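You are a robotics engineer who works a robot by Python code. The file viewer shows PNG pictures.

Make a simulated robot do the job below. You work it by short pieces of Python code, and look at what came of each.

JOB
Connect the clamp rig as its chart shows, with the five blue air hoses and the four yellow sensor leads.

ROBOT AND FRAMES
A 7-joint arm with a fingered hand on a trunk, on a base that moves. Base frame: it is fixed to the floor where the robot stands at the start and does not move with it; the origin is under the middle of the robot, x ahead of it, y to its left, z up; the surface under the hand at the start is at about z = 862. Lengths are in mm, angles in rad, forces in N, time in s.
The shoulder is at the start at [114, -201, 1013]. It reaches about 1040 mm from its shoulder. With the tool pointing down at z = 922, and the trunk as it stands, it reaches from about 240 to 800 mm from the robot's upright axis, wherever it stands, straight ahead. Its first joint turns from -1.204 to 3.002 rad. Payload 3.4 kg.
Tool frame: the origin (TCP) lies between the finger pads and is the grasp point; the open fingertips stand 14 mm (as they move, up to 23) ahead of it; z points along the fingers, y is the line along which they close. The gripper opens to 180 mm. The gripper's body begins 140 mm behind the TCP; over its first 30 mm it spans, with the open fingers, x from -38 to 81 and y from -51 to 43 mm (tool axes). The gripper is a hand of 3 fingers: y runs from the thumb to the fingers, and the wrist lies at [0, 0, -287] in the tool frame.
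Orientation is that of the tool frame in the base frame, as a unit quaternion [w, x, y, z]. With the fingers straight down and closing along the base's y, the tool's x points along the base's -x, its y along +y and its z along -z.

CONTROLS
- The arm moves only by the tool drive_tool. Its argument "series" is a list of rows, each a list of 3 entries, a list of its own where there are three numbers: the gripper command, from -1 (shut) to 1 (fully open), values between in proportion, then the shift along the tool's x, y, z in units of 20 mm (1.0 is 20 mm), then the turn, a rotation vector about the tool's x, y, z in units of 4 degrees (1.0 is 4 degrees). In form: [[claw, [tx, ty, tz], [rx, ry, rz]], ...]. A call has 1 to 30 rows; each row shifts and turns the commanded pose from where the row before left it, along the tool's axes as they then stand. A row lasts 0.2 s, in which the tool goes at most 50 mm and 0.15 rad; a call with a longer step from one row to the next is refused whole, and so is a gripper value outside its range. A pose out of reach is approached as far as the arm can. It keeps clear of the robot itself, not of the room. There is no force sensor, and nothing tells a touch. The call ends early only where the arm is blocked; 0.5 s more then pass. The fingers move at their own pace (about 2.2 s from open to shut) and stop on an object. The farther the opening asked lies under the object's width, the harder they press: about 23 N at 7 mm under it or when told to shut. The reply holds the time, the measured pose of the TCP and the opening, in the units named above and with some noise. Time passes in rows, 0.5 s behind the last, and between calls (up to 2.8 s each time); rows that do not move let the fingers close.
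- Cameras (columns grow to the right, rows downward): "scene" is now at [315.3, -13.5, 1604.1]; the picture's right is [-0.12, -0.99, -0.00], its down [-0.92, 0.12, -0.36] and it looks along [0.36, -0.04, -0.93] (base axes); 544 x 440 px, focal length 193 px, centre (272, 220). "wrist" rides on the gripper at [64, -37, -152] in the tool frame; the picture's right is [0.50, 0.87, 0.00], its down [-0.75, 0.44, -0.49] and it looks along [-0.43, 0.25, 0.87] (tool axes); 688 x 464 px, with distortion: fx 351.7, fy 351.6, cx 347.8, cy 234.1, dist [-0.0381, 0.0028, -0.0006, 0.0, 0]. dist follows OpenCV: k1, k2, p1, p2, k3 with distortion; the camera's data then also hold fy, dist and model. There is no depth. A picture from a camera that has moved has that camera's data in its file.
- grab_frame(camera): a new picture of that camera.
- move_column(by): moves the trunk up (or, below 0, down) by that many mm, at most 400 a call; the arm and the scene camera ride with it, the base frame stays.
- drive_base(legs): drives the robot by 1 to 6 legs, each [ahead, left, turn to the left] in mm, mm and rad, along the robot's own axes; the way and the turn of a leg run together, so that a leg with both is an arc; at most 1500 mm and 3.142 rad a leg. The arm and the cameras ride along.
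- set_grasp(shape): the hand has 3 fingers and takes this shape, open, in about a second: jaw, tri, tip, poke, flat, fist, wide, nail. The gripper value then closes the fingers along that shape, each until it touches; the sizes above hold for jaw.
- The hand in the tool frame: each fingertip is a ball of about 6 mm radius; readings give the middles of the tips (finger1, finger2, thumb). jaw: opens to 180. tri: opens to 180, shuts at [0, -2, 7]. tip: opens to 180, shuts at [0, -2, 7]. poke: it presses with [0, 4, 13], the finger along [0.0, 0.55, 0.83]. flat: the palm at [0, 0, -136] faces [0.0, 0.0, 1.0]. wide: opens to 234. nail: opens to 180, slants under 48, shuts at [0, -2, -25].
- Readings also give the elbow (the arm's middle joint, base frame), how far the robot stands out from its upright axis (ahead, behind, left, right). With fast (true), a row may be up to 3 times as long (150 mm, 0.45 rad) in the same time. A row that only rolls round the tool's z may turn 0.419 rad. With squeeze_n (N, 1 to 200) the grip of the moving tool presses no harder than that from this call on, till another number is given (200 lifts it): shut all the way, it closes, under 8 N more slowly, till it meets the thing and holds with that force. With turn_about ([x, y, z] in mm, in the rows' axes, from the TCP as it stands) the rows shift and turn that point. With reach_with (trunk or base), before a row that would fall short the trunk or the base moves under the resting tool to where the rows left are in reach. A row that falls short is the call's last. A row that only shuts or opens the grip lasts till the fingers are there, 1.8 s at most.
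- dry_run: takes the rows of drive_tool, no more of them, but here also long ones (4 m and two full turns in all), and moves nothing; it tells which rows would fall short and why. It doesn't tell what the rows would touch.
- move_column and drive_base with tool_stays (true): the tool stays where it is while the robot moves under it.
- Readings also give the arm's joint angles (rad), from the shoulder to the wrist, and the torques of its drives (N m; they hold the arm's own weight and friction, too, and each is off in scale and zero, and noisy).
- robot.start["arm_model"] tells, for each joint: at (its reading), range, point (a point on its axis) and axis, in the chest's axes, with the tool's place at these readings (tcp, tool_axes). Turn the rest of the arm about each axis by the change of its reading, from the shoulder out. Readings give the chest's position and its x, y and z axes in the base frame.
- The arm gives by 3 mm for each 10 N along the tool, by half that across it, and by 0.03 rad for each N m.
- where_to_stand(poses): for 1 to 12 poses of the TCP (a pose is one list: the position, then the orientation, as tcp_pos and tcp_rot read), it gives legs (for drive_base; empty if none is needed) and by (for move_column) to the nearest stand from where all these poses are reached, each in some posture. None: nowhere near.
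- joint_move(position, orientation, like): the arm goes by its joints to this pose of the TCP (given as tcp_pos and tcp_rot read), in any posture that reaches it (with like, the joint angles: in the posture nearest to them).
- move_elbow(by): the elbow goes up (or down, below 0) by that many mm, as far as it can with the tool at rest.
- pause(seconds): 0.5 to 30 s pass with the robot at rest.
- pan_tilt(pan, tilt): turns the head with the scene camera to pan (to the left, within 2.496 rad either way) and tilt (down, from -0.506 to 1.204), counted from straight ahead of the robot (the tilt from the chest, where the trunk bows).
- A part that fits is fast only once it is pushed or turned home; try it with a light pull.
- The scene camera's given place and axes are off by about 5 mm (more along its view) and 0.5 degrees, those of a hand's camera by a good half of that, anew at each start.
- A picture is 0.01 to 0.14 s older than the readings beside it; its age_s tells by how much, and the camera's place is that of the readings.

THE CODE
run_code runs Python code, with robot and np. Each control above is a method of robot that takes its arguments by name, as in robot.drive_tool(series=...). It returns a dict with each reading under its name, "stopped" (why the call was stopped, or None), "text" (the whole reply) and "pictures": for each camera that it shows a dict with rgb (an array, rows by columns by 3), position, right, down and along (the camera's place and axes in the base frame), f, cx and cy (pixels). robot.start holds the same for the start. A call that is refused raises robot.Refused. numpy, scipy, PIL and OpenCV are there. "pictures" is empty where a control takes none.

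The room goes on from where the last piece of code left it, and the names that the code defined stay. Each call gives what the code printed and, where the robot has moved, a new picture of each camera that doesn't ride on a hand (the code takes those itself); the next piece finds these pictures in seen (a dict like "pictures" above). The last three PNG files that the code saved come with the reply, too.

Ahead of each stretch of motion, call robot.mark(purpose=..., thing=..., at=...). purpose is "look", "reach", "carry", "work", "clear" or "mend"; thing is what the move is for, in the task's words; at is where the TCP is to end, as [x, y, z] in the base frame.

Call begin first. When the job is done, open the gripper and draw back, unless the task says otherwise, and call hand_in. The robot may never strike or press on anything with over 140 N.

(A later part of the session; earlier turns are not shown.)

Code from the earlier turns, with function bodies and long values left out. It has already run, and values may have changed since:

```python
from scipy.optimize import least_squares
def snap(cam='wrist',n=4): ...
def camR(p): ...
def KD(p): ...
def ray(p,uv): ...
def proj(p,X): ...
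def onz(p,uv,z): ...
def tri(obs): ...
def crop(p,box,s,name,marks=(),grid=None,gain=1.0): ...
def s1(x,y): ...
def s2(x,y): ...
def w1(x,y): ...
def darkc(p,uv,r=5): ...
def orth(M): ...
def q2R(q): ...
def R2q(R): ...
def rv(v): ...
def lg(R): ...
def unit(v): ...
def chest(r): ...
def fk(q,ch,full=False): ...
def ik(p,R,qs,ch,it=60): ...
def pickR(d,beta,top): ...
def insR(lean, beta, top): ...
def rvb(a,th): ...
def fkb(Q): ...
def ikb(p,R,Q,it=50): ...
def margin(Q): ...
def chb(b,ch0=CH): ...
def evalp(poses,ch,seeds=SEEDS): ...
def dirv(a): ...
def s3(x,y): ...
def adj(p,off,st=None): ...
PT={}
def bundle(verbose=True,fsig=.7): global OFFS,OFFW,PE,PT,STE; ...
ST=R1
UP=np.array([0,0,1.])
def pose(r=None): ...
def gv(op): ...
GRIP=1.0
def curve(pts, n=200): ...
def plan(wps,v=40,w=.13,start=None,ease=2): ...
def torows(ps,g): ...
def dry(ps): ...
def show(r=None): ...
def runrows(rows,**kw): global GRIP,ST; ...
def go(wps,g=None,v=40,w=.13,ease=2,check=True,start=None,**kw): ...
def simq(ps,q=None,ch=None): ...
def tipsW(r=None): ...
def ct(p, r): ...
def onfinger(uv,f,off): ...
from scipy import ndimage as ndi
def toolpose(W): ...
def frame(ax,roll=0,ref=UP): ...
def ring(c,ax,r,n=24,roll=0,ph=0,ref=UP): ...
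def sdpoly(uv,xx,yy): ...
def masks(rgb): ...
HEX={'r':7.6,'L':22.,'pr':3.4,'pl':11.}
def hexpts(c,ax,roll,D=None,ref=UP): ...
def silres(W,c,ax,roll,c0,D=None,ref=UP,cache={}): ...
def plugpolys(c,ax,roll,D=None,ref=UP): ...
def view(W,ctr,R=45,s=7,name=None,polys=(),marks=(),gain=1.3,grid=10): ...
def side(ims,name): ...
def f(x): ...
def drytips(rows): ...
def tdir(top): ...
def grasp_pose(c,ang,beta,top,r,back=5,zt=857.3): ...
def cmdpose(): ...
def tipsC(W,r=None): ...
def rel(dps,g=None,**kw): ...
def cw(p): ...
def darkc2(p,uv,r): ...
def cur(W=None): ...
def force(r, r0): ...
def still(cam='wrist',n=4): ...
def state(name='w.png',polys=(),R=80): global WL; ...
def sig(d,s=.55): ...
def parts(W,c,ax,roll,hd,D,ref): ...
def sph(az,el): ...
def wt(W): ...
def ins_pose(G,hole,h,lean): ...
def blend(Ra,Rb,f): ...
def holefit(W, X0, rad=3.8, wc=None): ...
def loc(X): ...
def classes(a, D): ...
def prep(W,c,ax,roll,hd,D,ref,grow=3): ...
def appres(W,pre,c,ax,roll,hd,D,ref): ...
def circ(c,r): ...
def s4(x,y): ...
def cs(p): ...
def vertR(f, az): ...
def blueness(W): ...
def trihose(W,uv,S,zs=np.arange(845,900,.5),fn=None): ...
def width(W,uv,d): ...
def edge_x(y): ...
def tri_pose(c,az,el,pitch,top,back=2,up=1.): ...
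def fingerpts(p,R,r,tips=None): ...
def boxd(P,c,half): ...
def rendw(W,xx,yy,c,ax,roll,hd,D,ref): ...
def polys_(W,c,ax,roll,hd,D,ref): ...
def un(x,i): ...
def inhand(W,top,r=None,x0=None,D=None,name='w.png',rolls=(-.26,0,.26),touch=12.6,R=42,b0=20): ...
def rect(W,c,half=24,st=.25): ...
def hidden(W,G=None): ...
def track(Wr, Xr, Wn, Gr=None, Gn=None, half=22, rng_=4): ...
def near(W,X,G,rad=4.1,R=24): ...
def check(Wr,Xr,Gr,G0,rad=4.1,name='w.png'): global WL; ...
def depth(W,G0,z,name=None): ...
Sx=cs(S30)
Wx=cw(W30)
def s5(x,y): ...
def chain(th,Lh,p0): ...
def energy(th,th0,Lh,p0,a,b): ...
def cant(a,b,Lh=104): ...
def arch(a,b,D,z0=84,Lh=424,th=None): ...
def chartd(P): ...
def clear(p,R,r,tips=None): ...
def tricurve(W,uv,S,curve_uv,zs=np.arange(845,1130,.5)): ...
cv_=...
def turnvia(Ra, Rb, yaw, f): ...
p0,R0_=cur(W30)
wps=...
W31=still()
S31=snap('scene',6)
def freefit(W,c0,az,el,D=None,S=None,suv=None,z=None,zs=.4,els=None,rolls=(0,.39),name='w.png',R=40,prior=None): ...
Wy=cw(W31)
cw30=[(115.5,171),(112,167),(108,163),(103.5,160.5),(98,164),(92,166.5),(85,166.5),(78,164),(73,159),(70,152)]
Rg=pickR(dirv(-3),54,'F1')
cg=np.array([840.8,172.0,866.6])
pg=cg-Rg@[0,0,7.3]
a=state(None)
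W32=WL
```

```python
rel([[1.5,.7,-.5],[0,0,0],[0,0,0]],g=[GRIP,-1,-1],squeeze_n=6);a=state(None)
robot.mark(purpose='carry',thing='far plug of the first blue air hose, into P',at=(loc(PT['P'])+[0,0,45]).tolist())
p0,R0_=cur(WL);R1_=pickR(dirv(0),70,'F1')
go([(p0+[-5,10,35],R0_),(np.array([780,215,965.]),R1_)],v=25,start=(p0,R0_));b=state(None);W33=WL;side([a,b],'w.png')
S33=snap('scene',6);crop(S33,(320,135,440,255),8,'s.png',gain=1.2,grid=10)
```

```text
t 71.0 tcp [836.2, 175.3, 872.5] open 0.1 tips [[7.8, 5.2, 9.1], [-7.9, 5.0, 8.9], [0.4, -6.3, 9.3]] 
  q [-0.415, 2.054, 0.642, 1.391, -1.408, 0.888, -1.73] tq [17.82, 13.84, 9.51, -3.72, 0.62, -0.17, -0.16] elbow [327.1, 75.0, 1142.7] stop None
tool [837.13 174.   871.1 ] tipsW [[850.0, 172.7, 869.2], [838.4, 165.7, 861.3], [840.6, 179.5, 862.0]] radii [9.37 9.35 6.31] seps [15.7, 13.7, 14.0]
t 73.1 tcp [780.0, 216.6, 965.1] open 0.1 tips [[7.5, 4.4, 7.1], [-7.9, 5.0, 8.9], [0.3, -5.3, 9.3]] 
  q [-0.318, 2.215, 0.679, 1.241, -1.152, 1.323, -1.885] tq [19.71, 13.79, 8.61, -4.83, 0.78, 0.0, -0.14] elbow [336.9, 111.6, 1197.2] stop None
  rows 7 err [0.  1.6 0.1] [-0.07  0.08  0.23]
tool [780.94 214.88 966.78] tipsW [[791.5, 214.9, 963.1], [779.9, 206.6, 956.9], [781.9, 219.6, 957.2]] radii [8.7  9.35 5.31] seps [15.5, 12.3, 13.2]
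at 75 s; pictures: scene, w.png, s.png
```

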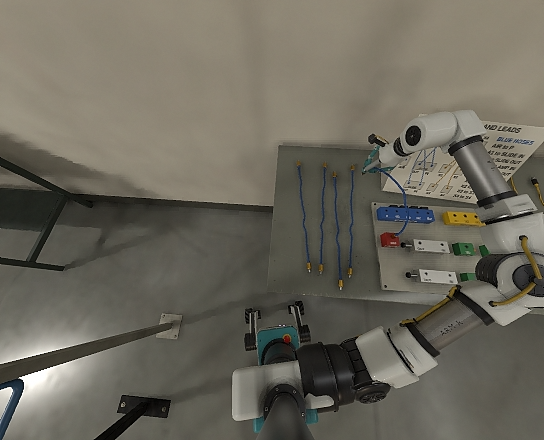

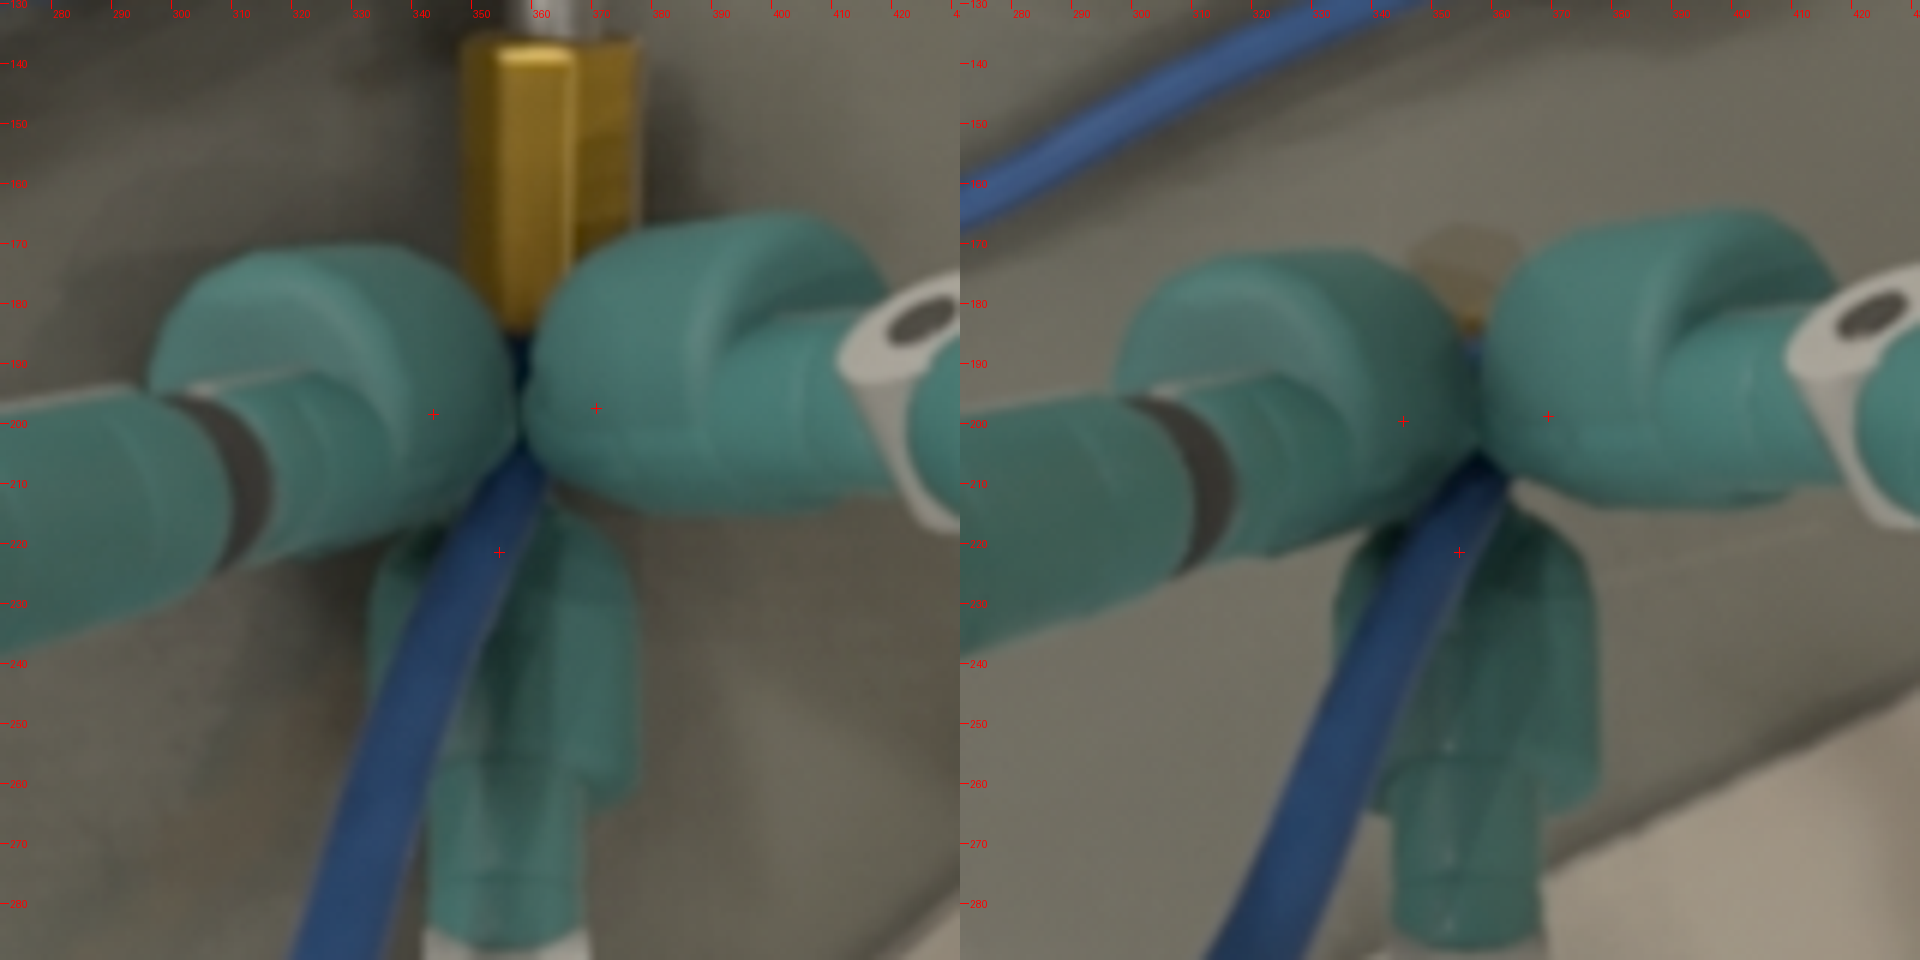

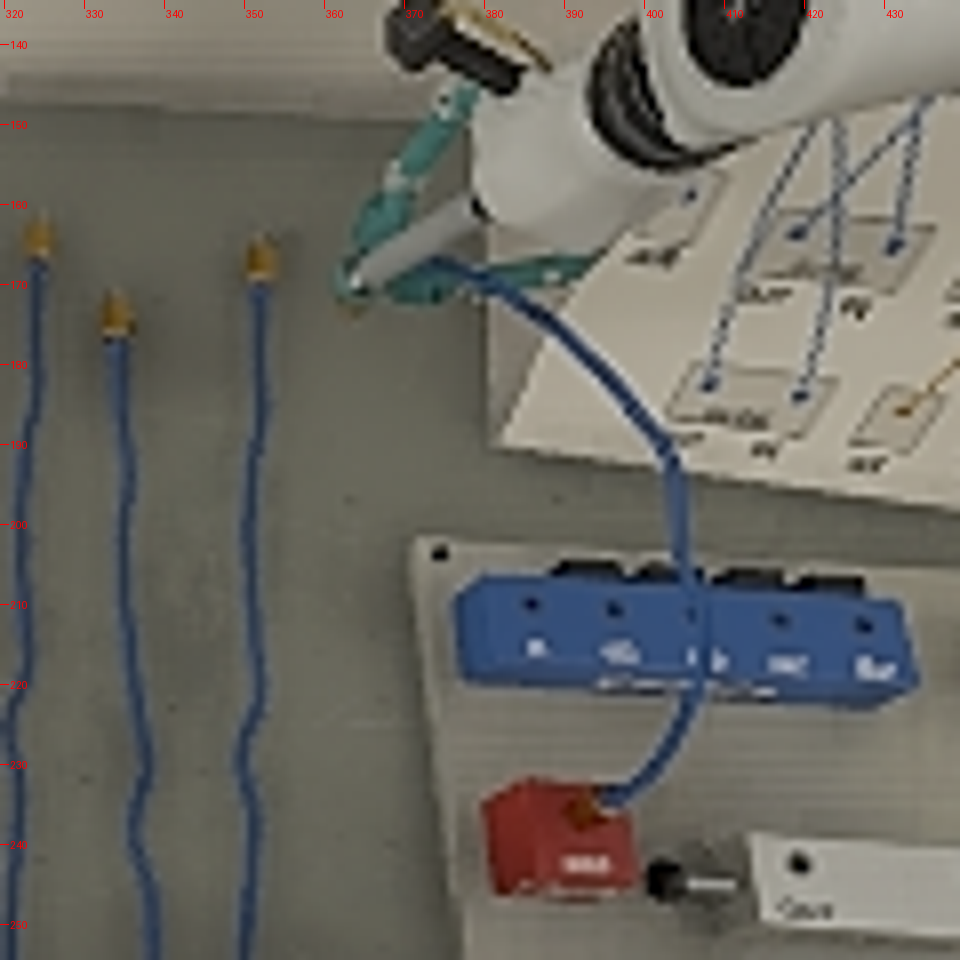

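```python
def still(cam='wrist',n=4,maxit=30):
    prev=None
    for i in range(maxit):
        L=[robot.grab_frame(camera=cam)['pictures'][cam] for k in range(n)]
        a=[ndi.gaussian_filter(l['rgb'].astype(float).mean(2),1.5) for l in L];d=np.abs(a[0]-a[-1]).max()
        if d<5 and np.ptp([l['position'] for l in L],axis=0).max()<1e-6: break
    p=dict(L[-1]);p['rgb']=np.mean([l['rgb'].astype(float) for l in L],0).round().astype(np.uint8);p['d']=d;p['it']=i
    return p
W33=still();print(W33['d'],W33['it']);S33=snap('scene',6)
side([view(cw(W33),(355,190),50,8),view(cs(S33),(365,170),20,20)],'w.png')
```

```text
4.755914329666979 11
at 82 s; pictures: w.png
```

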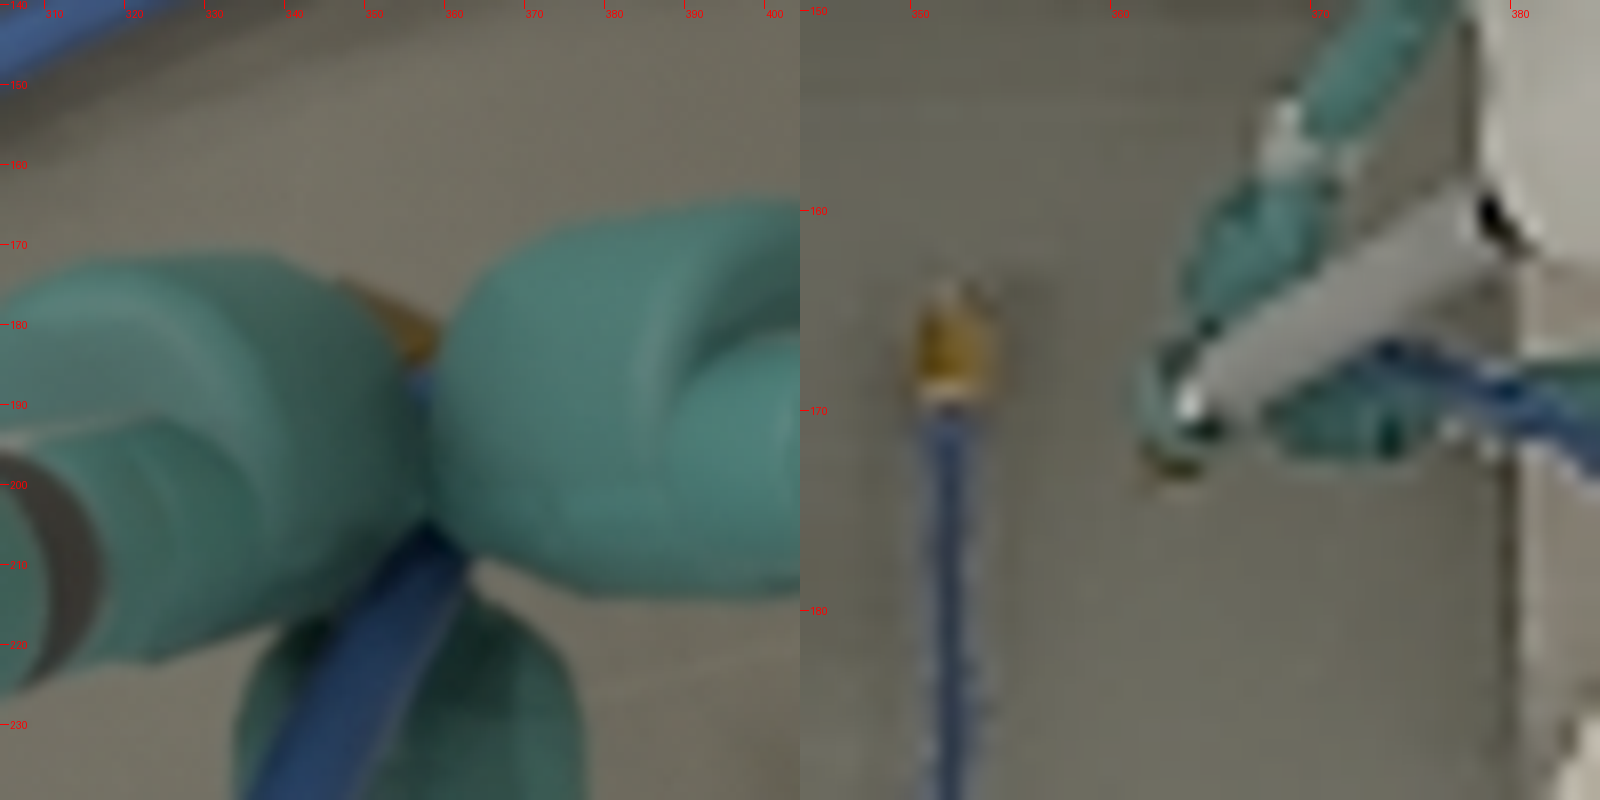

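```python
hole=loc(PT['P']);Ri=insR(25,10,'F1');ring_=hole+[0,0,12+54];pi=ring_-Ri@[0,0,8];p0,R0_=cur(W33)
wps=[(np.array([690,190,1000.]),blend(R0_,Ri,.7)),(pi+[0,0,15],Ri),(pi,Ri)]
print([clear(p,R,9) for p,R in plan(wps,start=(p0,R0_))])
go(wps,v=22,w=.08,ease=4,start=(p0,R0_))
W34=still();print(W34['d'],W34['it']);S34=snap('scene',6)
crop(W34,(0,0,688,464),2,'w2.png',gain=1.2,grid=50);side([view(cw(W34),(355,180),50,8,polys=[(circ(hole,4.1),'yellow')]),view(cs(S34),hole+[0,0,30],25,16)],'w.png')
```

```text
[{}, {}, {}, {}, {}, {}, {}, {}, {}]
t 85.6 tcp [626.6, 145.5, 970.3] open 0.1 tips [[7.5, 4.4, 7.1], [-7.9, 5.0, 8.9], [0.3, -5.3, 9.3]] 
  q [-0.225, 2.189, 0.585, 1.182, -1.14, 1.866, -2.445] tq [17.17, 15.2, 8.16, -4.37, 0.73, 0.34, -0.16] elbow [319.3, 102.1, 1199.5] stop None
  rows 14 err [ 0.02  0.65 -0.28] [-0.29 -0.16 -0.09]
3.1972990673512527 16
at 90 s; pictures: scene, w2.png, w.png
```

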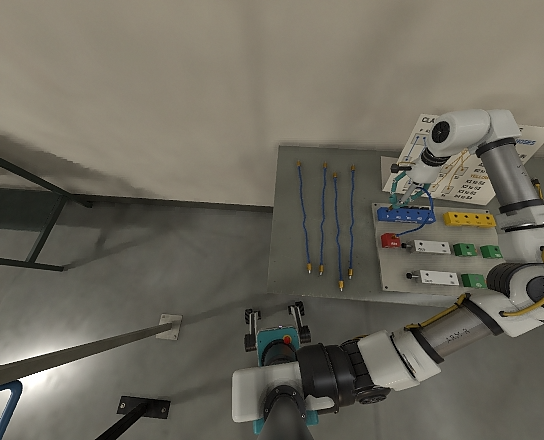

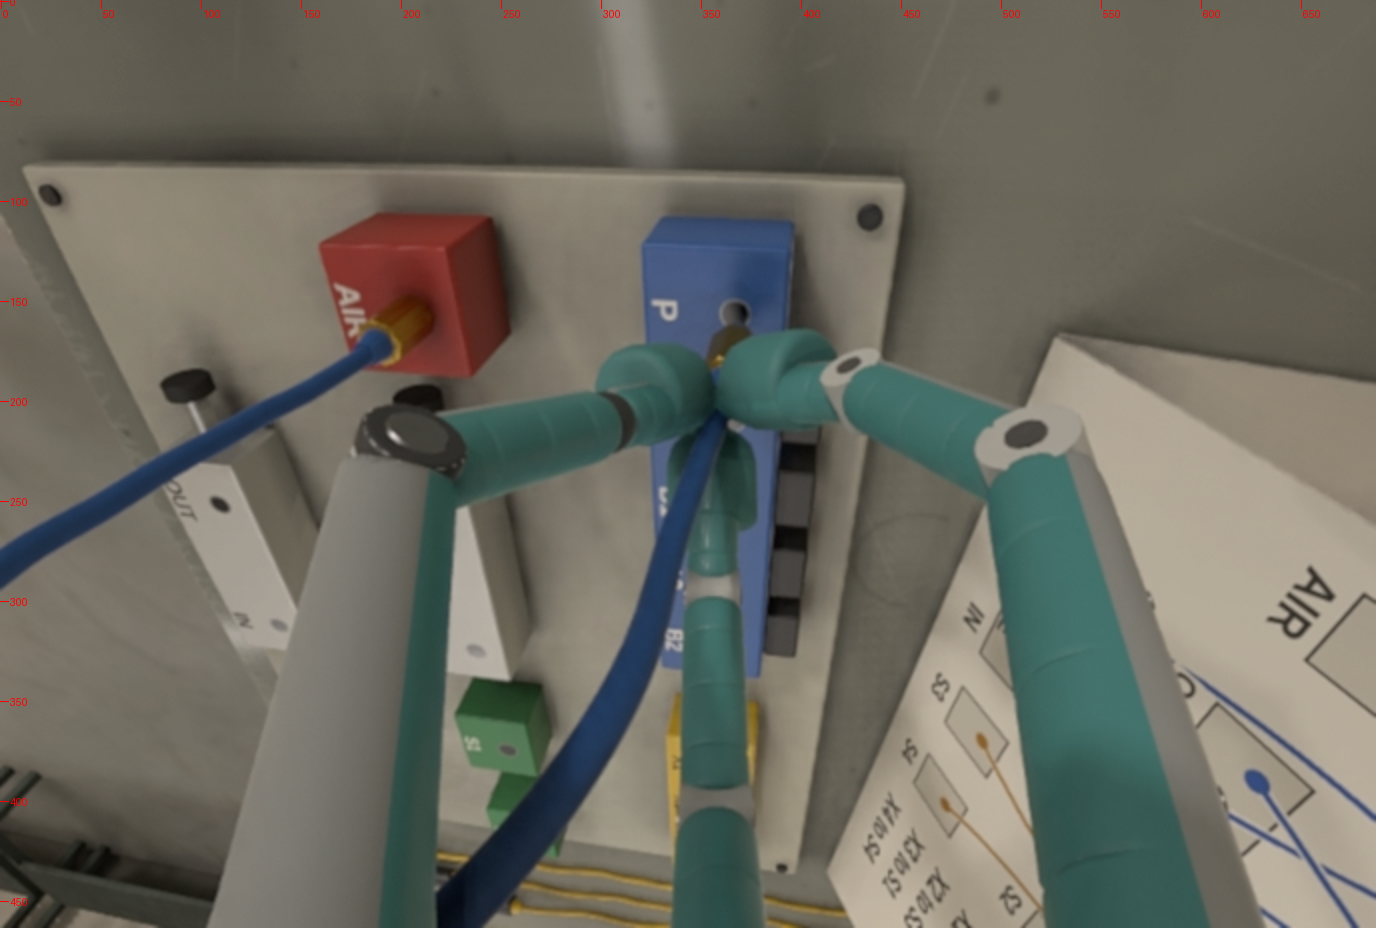

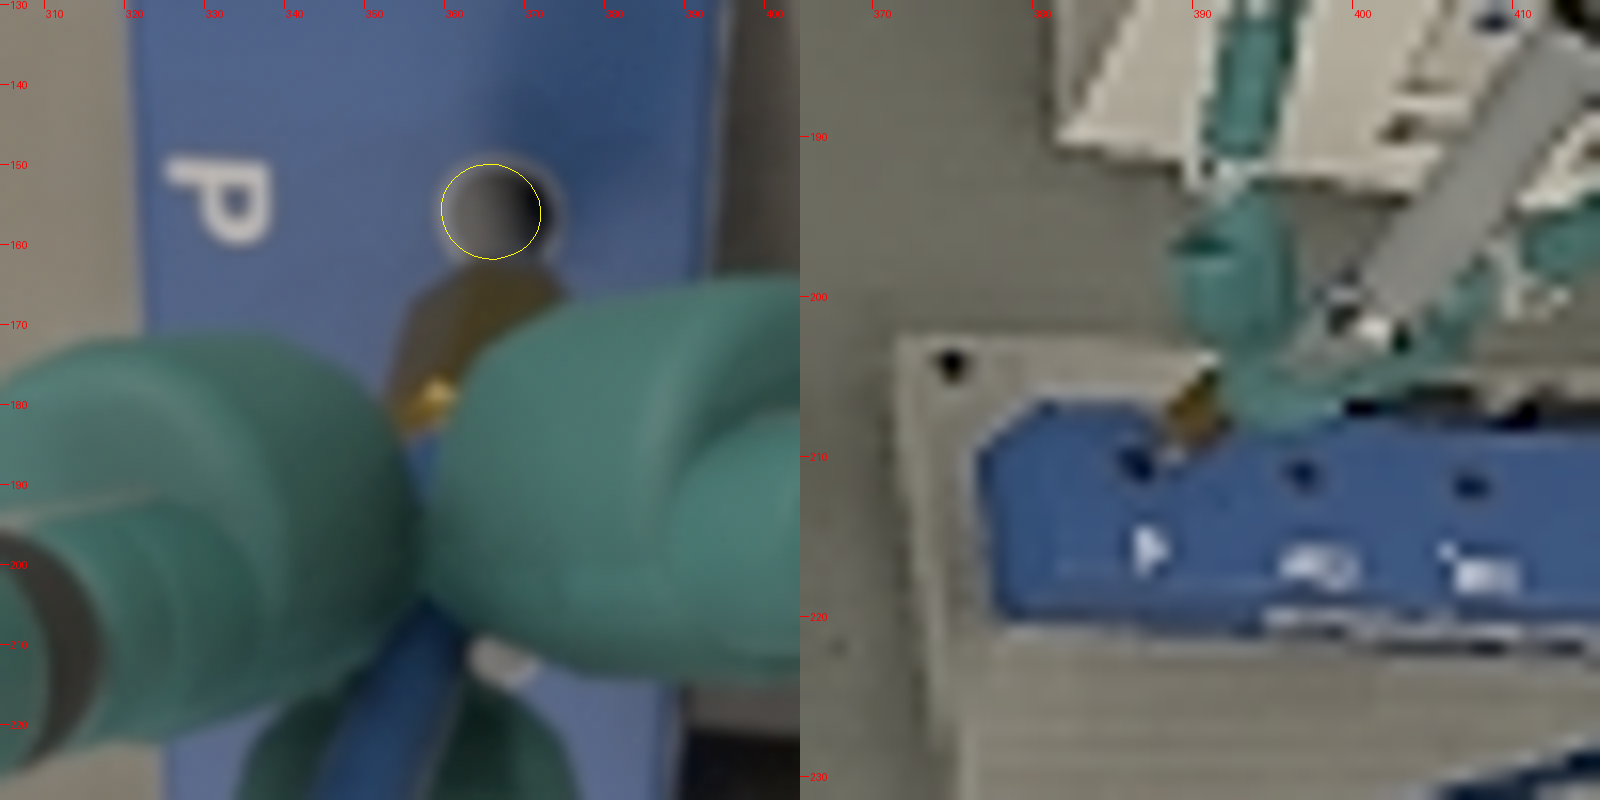

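```python
def hangfit(W,hinge,D=None,x0=None,hs=1.5,axs=.12,name='w.png',S=None,suv=None,r=None,rolls=(0,.26,.52),R=36):
    # plug hanging from its collar; hinge: expected place in the tool frame
    D=D or HEX;Wt=wt(W);a,Ra=toolpose(W);dn=-Ra[2];e1,e2=frame(dn,0,np.array([1.,0,0]));ft=np.array((r or ST)['fingertips']).mean(0);ref=np.array([1.,0,0])
    def un(x):
        ax=unit(dn+x[3]*e1+x[4]*e2);return x[:3]+ax*(D['L']/2+D['bl']),ax,x[5],unit(ft-x[:3]),D,ref
    def f(x,pre):
        e=appres(Wt,pre,*un(x));e=e/np.sqrt(1+(e/1.2)**2)**.5;ex=[(x[:3]-hinge)/hs*2.5,x[3:5]/axs*2.5]
        if S is not None: ex.append((proj(cs(S),a+Ra@un(x)[0])-suv)/.25)
        return np.concatenate([e]+ex)
    best=None
    for ro in((rolls if D['n']<=8 else (0,)) if x0 is None else (x0[5],)):
        x=np.r_[hinge,0,0,ro] if x0 is None else np.array(x0)
        for k in range(3):
            pre=prep(Wt,*un(x));sol=least_squares(f,x,args=(pre,),x_scale=[1,1,1,.05,.05,.1],max_nfev=12);x=sol.x
        sc=sol.cost/len(sol.fun);c,ax=un(x)[:2];print('  fit',x.round(2).tolist(),round(sc,4),'tip',a+Ra@(c+ax*(D['L']/2+D['pl'])),'axis',Ra@ax)
        if best is None or sc<best[0]: best=(sc,x)
    x=best[1];c,ax=un(x)[:2];im=view(Wt,c,R,420/R,name,polys=polys_(Wt,*un(x)))
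    return dict(x=x,c=c,ax=ax,tip=c+ax*(D['L']/2+D['pl']),im=im,D=D,top='F1')
ft=np.array(ST['fingertips']).mean(0);t=tdir('F1');a,Ra=toolpose(W34)
left=Rg.T@[0,1,0];hinge=ft+[0,0,6.5]+3*t+2.5*left;print(hinge)
Hg=hangfit(W34,hinge,name=None);Hg2=hangfit(W34,hinge,S=S34,suv=(390.6,207.2),name=None)
X,r_,n,uv=holefit(W34,hole);print(X,X-hole,r_,n)
side([Hg['im'],view(cs(S34),hole+[0,0,30],14,30,marks=[tuple(proj(cs(S34),q)) for q in(a+Ra@Hg['c'],a+Ra@Hg['tip'],hole)])],'w.png')
```

```text
[ 3.72  0.65 14.86]
  fit [3.23, 1.82, 14.64, -0.03, 0.03, -0.36] 0.0714 tip [628.95 142.47 910.75] axis [ 0.01 -0.05 -1.  ]
  fit [3.23, 1.82, 14.64, -0.03, 0.03, -0.36] 0.0721 tip [628.96 142.48 910.75] axis [ 0.01 -0.05 -1.  ]
  fit [3.22, 1.81, 14.64, -0.03, 0.03, 0.43] 0.0714 tip [628.95 142.47 910.75] axis [ 0.01 -0.05 -1.  ]
  fit [3.45, 2.33, 15.79, -0.05, 0.02, -0.36] 0.0807 tip [628.43 141.85 909.56] axis [-0.01 -0.06 -1.  ]
  fit [3.45, 2.33, 15.8, -0.05, 0.02, -0.37] 0.08 tip [628.44 141.86 909.56] axis [-0.01 -0.06 -1.  ]
  fit [3.45, 2.33, 15.79, -0.05, 0.02, 0.42] 0.0807 tip [628.43 141.85 909.56] axis [-0.01 -0.06 -1.  ]
[626.16 143.81 896.7 ] [ 0.85 -0.46  0.  ] 4.061079363403001 29
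at 90 s; pictures: w.png
```

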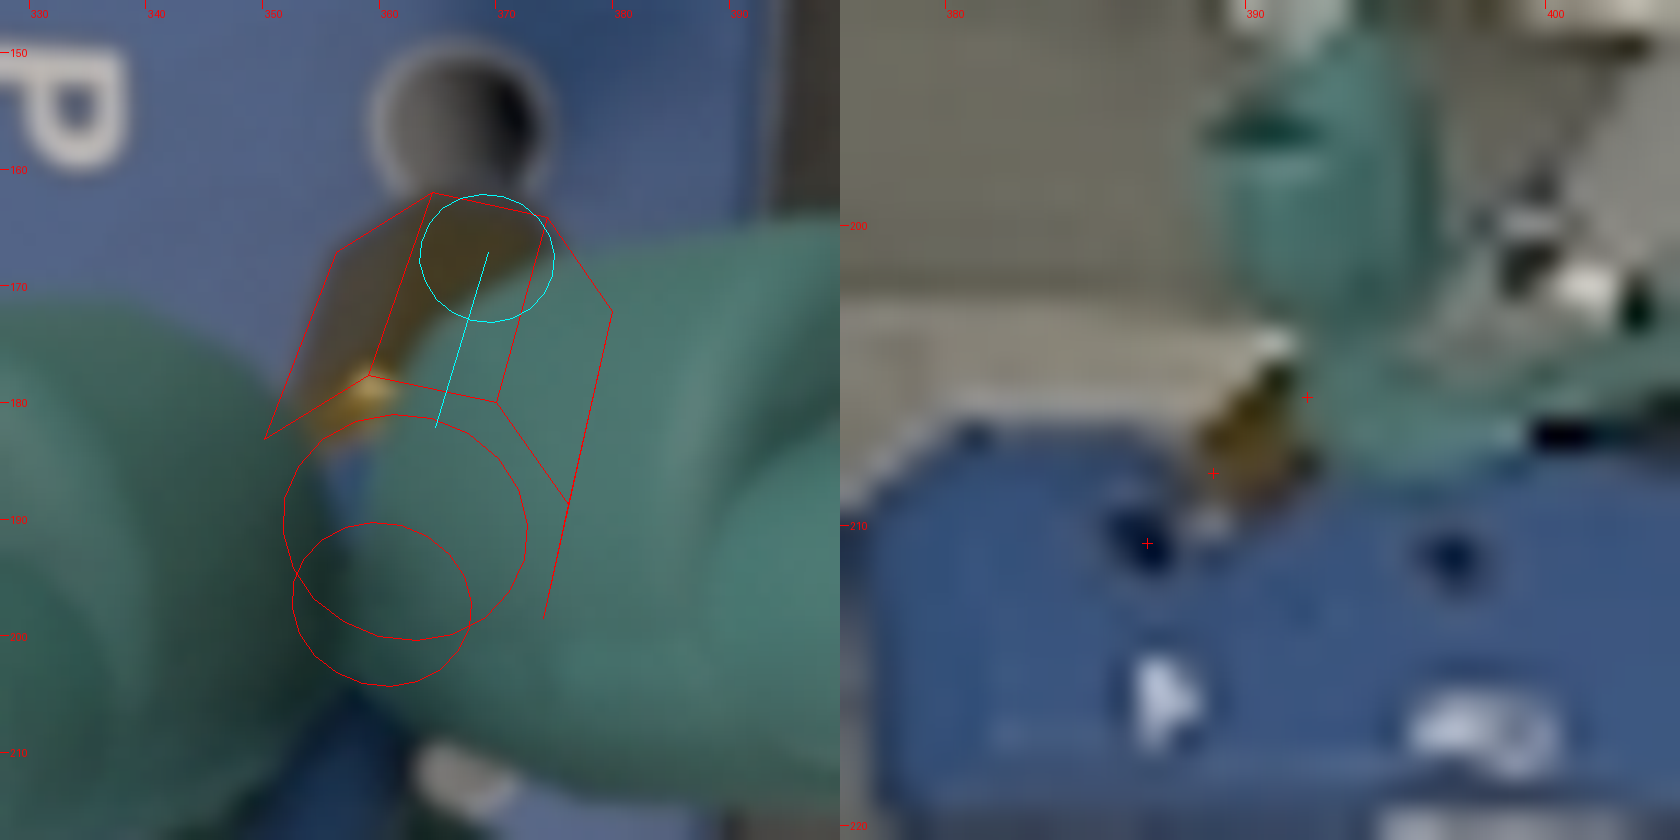

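```python
def ease(d,n):
    w=np.sin(np.pi*(np.arange(n)+.5)/n);w/=w.sum();return [np.array(d,float)*k for k in w]
Xh=X;Wh=W34;Gh=None
rel(ease([-2.65,1.5,-11],5));W35=still();print(W35['it']);Hg=hangfit(W35,hinge,x0=Hg['x'],name=None)
def hidden(W,G=None):
    br,te,bl=masks(W['rgb']);m=ndi.binary_opening(te,iterations=1)
    if G is not None:
        Wt=wt(W);D=G['D'];yy,xx=np.mgrid[100:330,240:460].astype(float)
        P,_=parts(Wt,G['c'],G['ax'],0,-G['ax'],dict(D,n=16),np.array([1.,0,0]));m=m.copy();m[100:330,240:460]|=np.min([sdpoly(proj(Wt,P[k]),xx,yy) for k in('pin','body','boot','hose')],0)<0
    return ndi.binary_dilation(m,iterations=2)
Gh=Hg2;X=track(Wh,Xh,W35,Gh,Hg);print(X-Xh);side([Hg['im'],near(W35,X,Hg)],'w.png');Rh=ST
```

```text
t 91.6 tcp [623.9, 147.0, 959.1] open 0.1 tips [[8.1, 4.3, 8.0], [-6.3, 4.9, 8.9], [0.3, -5.3, 9.3]] 
  q [-0.223, 2.169, 0.578, 1.218, -1.147, 1.847, -2.426] tq [16.08, 14.75, 7.75, -3.85, 0.66, 0.24, -0.13] elbow [318.2, 98.8, 1197.5] stop None
3
  fit [0.83, 1.11, 14.13, 0.08, 0.06, -0.39] 0.055 tip [626.98 146.85 901.16] axis [ 0.09  0.04 -0.99]
[-1.    0.75  0.  ]
tip-hole [1.82 2.3  4.46] axis [ 0.09  0.04 -0.99] foot-hole [2.24 2.46]
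at 92 s; pictures: scene, w.png
```

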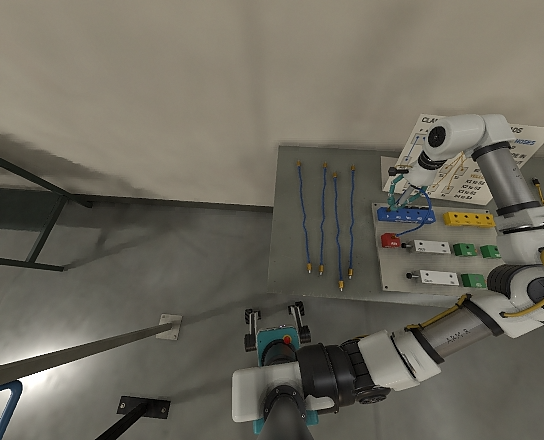

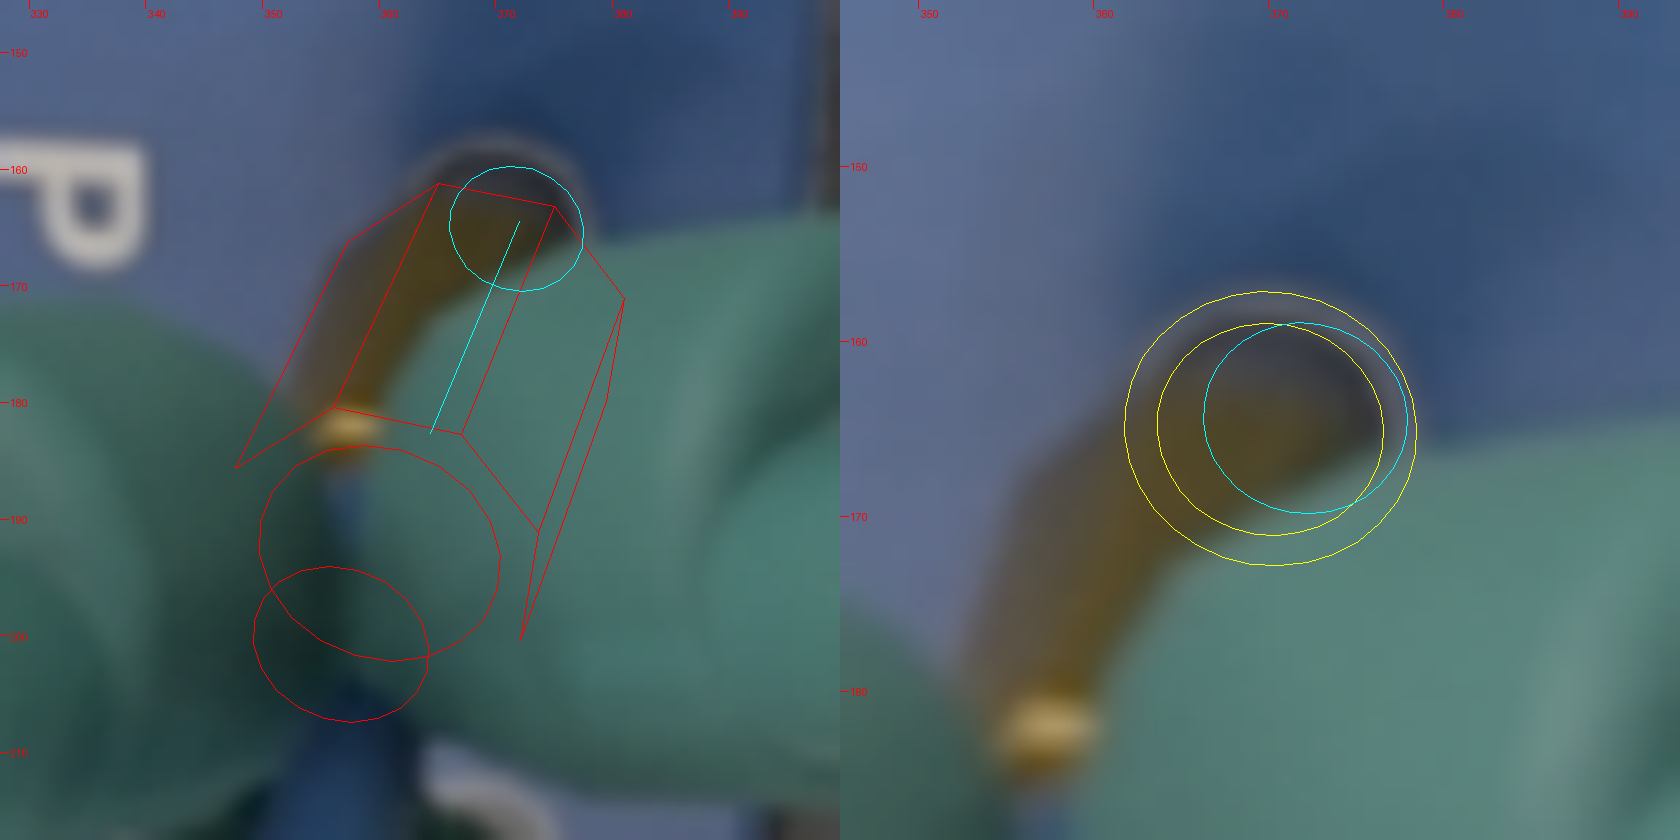

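```python
S35=snap('scene',10);a,Ra=toolpose(W35)
def ppolys(c,ax,D=None): D=D or HEX;return [ring(c+ax*D['L']/2,ax,D['r'],12)[np.r_[0:12,0]],(ring(c+ax*(D['L']/2+D['pl']),ax,D['pr'],12)[np.r_[0:12,0]],'cyan')]
a4,Ra4=toolpose(W34)
side([view(cs(S34),hole+[0,0,20],10,35,polys=ppolys(a4+Ra4@Hg2['c'],Ra4@Hg2['ax'])+[(circ(hole,4.1),'yellow')],gain=1.5),view(cs(S35),hole+[0,0,20],10,35,polys=ppolys(a+Ra@Hg['c'],Ra@Hg['ax'])+[(circ(hole,4.1),'yellow')],gain=1.5)],'s.png')
side([view(cw(W34),(360,180),30,14,gain=1.5),view(cw(W35),(360,180),30,14,gain=1.5)],'w.png')
```

```text
at 92 s; pictures: s.png, w.png
```

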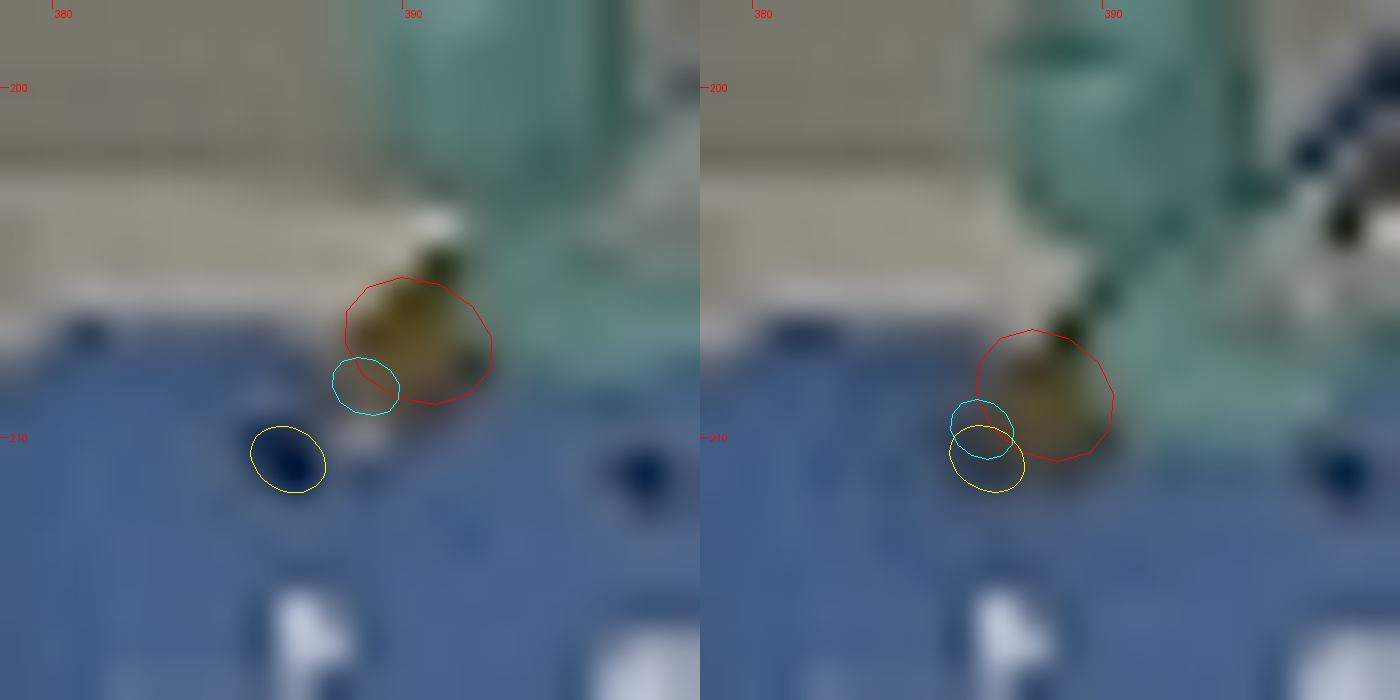

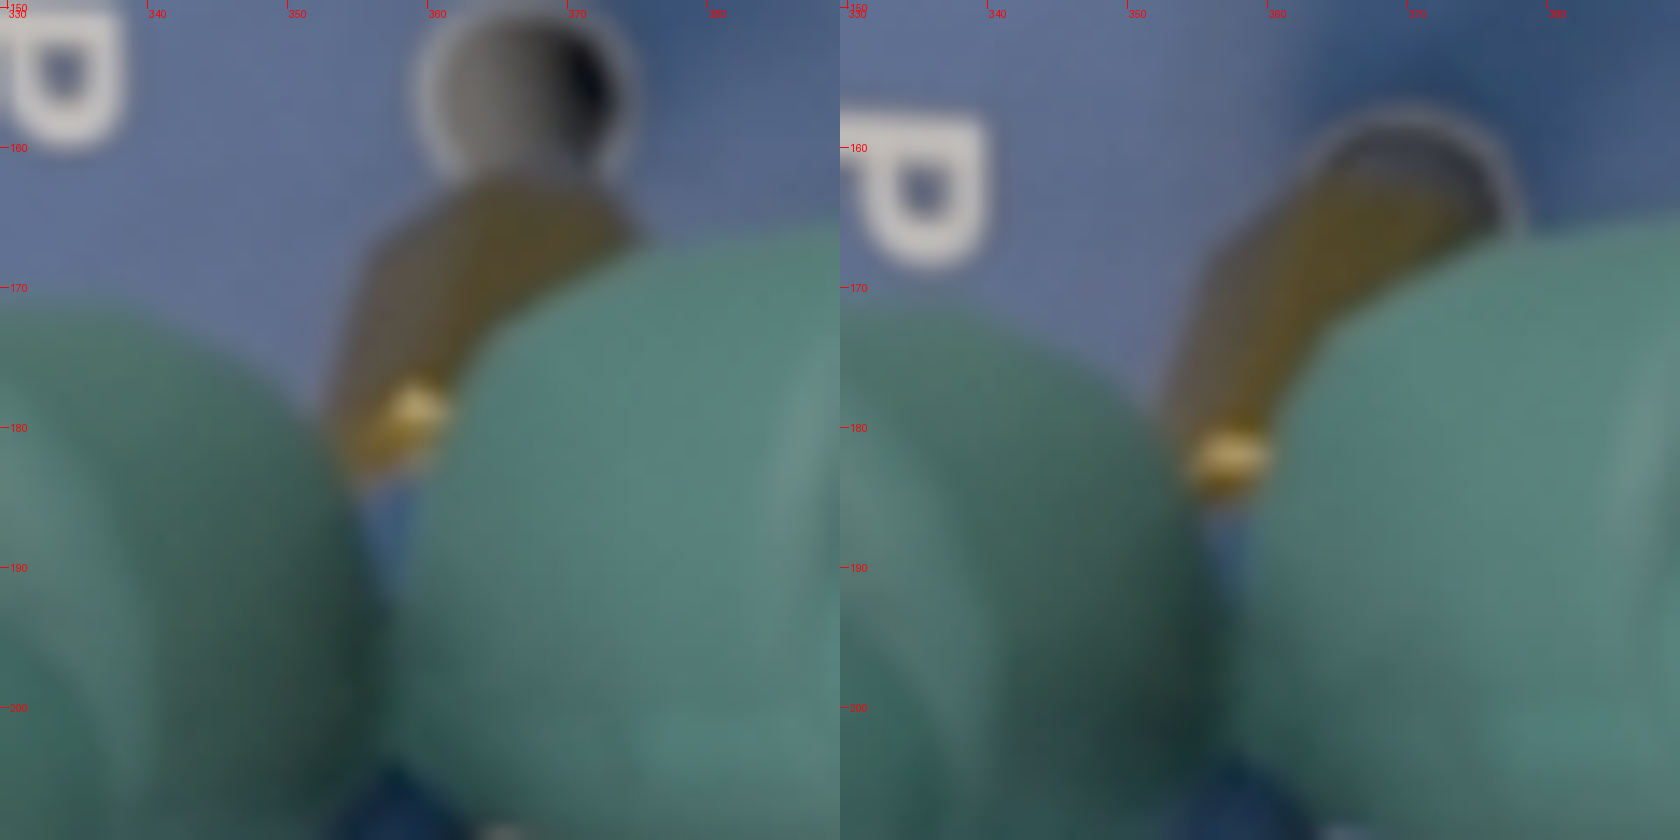

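```python
def hcheck(name='w.png'):
    global WL,Hg
    WL=still();Hg=hangfit(WL,Hg['x'][:3],x0=Hg['x'],name=None);X=track(Wh,Xh,WL,Gh,Hg);print('track',X-Xh,'F',force(ST,Rh),'tool',toolpose(WL)[0]);side([Hg['im'],near(WL,X,Hg)],name)
rel([[-.3,-.2,-2],[0,0,-2]]);hcheck();W36=WL
```

```text
t 92.2 tcp [621.5, 147.3, 955.1] open 0.1 tips [[8.1, 4.3, 8.0], [-6.4, 5.0, 7.9], [0.3, -5.3, 9.3]] 
  q [-0.237, 2.157, 0.606, 1.223, -1.164, 1.854, -2.417] tq [15.43, 14.68, 7.71, -4.01, 0.53, 0.08, -0.1] elbow [319.9, 96.3, 1188.8] stop None
  fit [-1.07, 1.46, 13.41, 0.11, 0.02, -0.56] 0.0435 tip [625.34 146.9  898.4 ] axis [ 0.08  0.08 -0.99]
track [-1.    1.25  0.  ] F [-0.54  0.24  0.74] tool [623.22 146.23 954.62]
tip-hole [0.18 1.84 1.7 ] axis [ 0.08  0.08 -0.99] foot-hole [0.32 1.98]
at 92 s; pictures: scene, w.png
```

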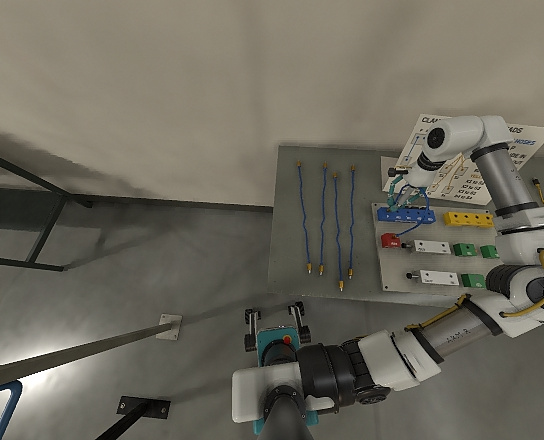

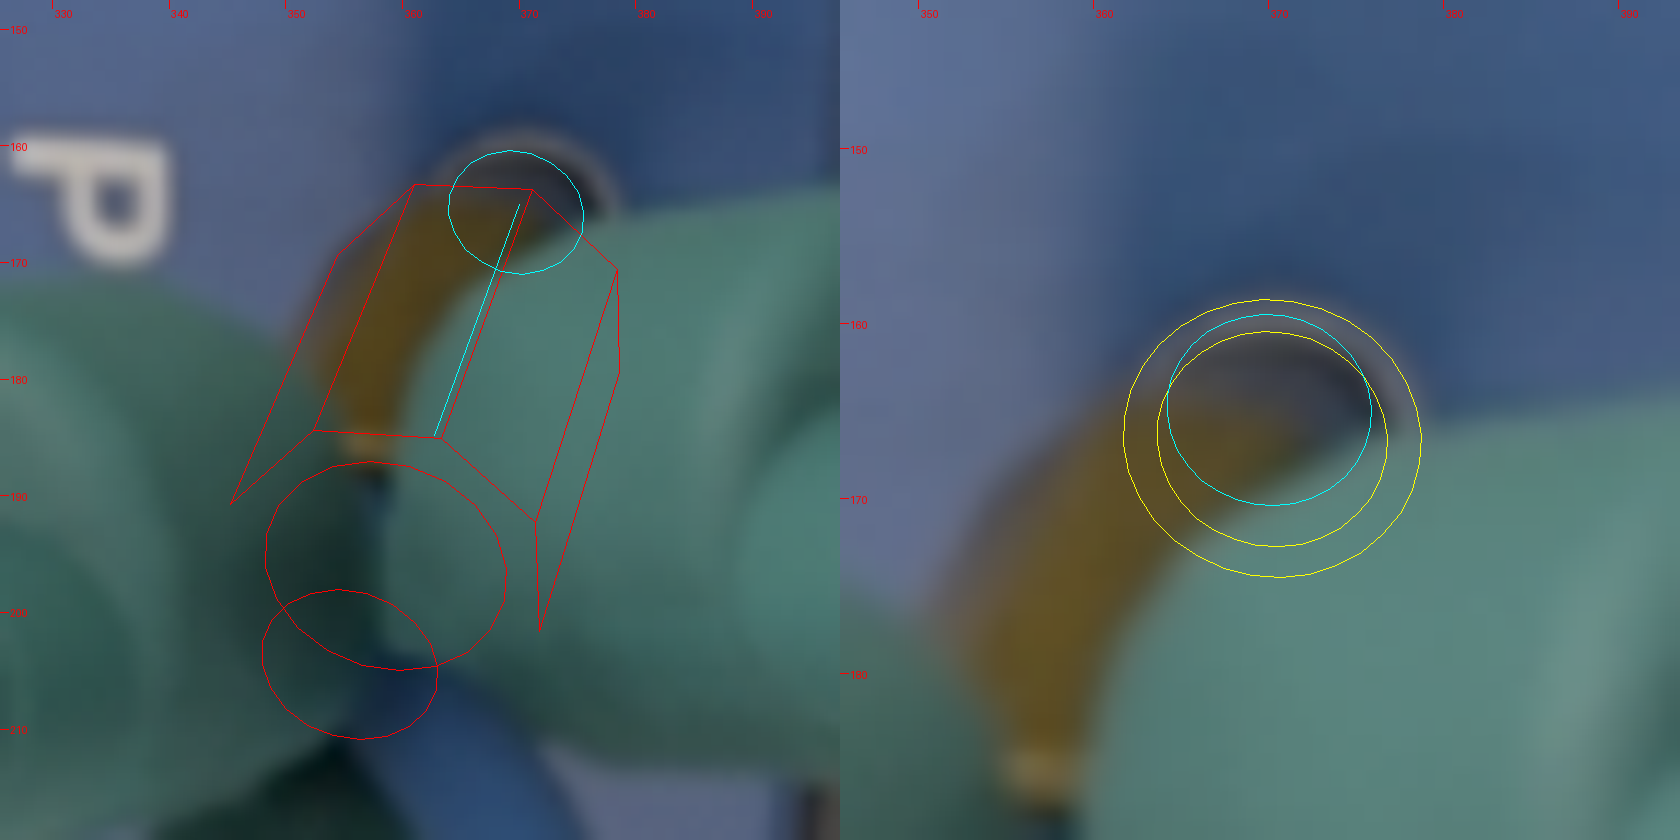

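```python
S36=snap('scene',6);crop(W36,(0,0,688,464),2,'w2.png',gain=1.2,grid=50);crop(S36,(360,140,470,260),8,'s.png',gain=1.2,grid=10);crop(W35,(0,0,688,464),1.3,'w3.png',gain=1.2)
```

```text
at 92 s; pictures: w2.png, s.png, w3.png
```

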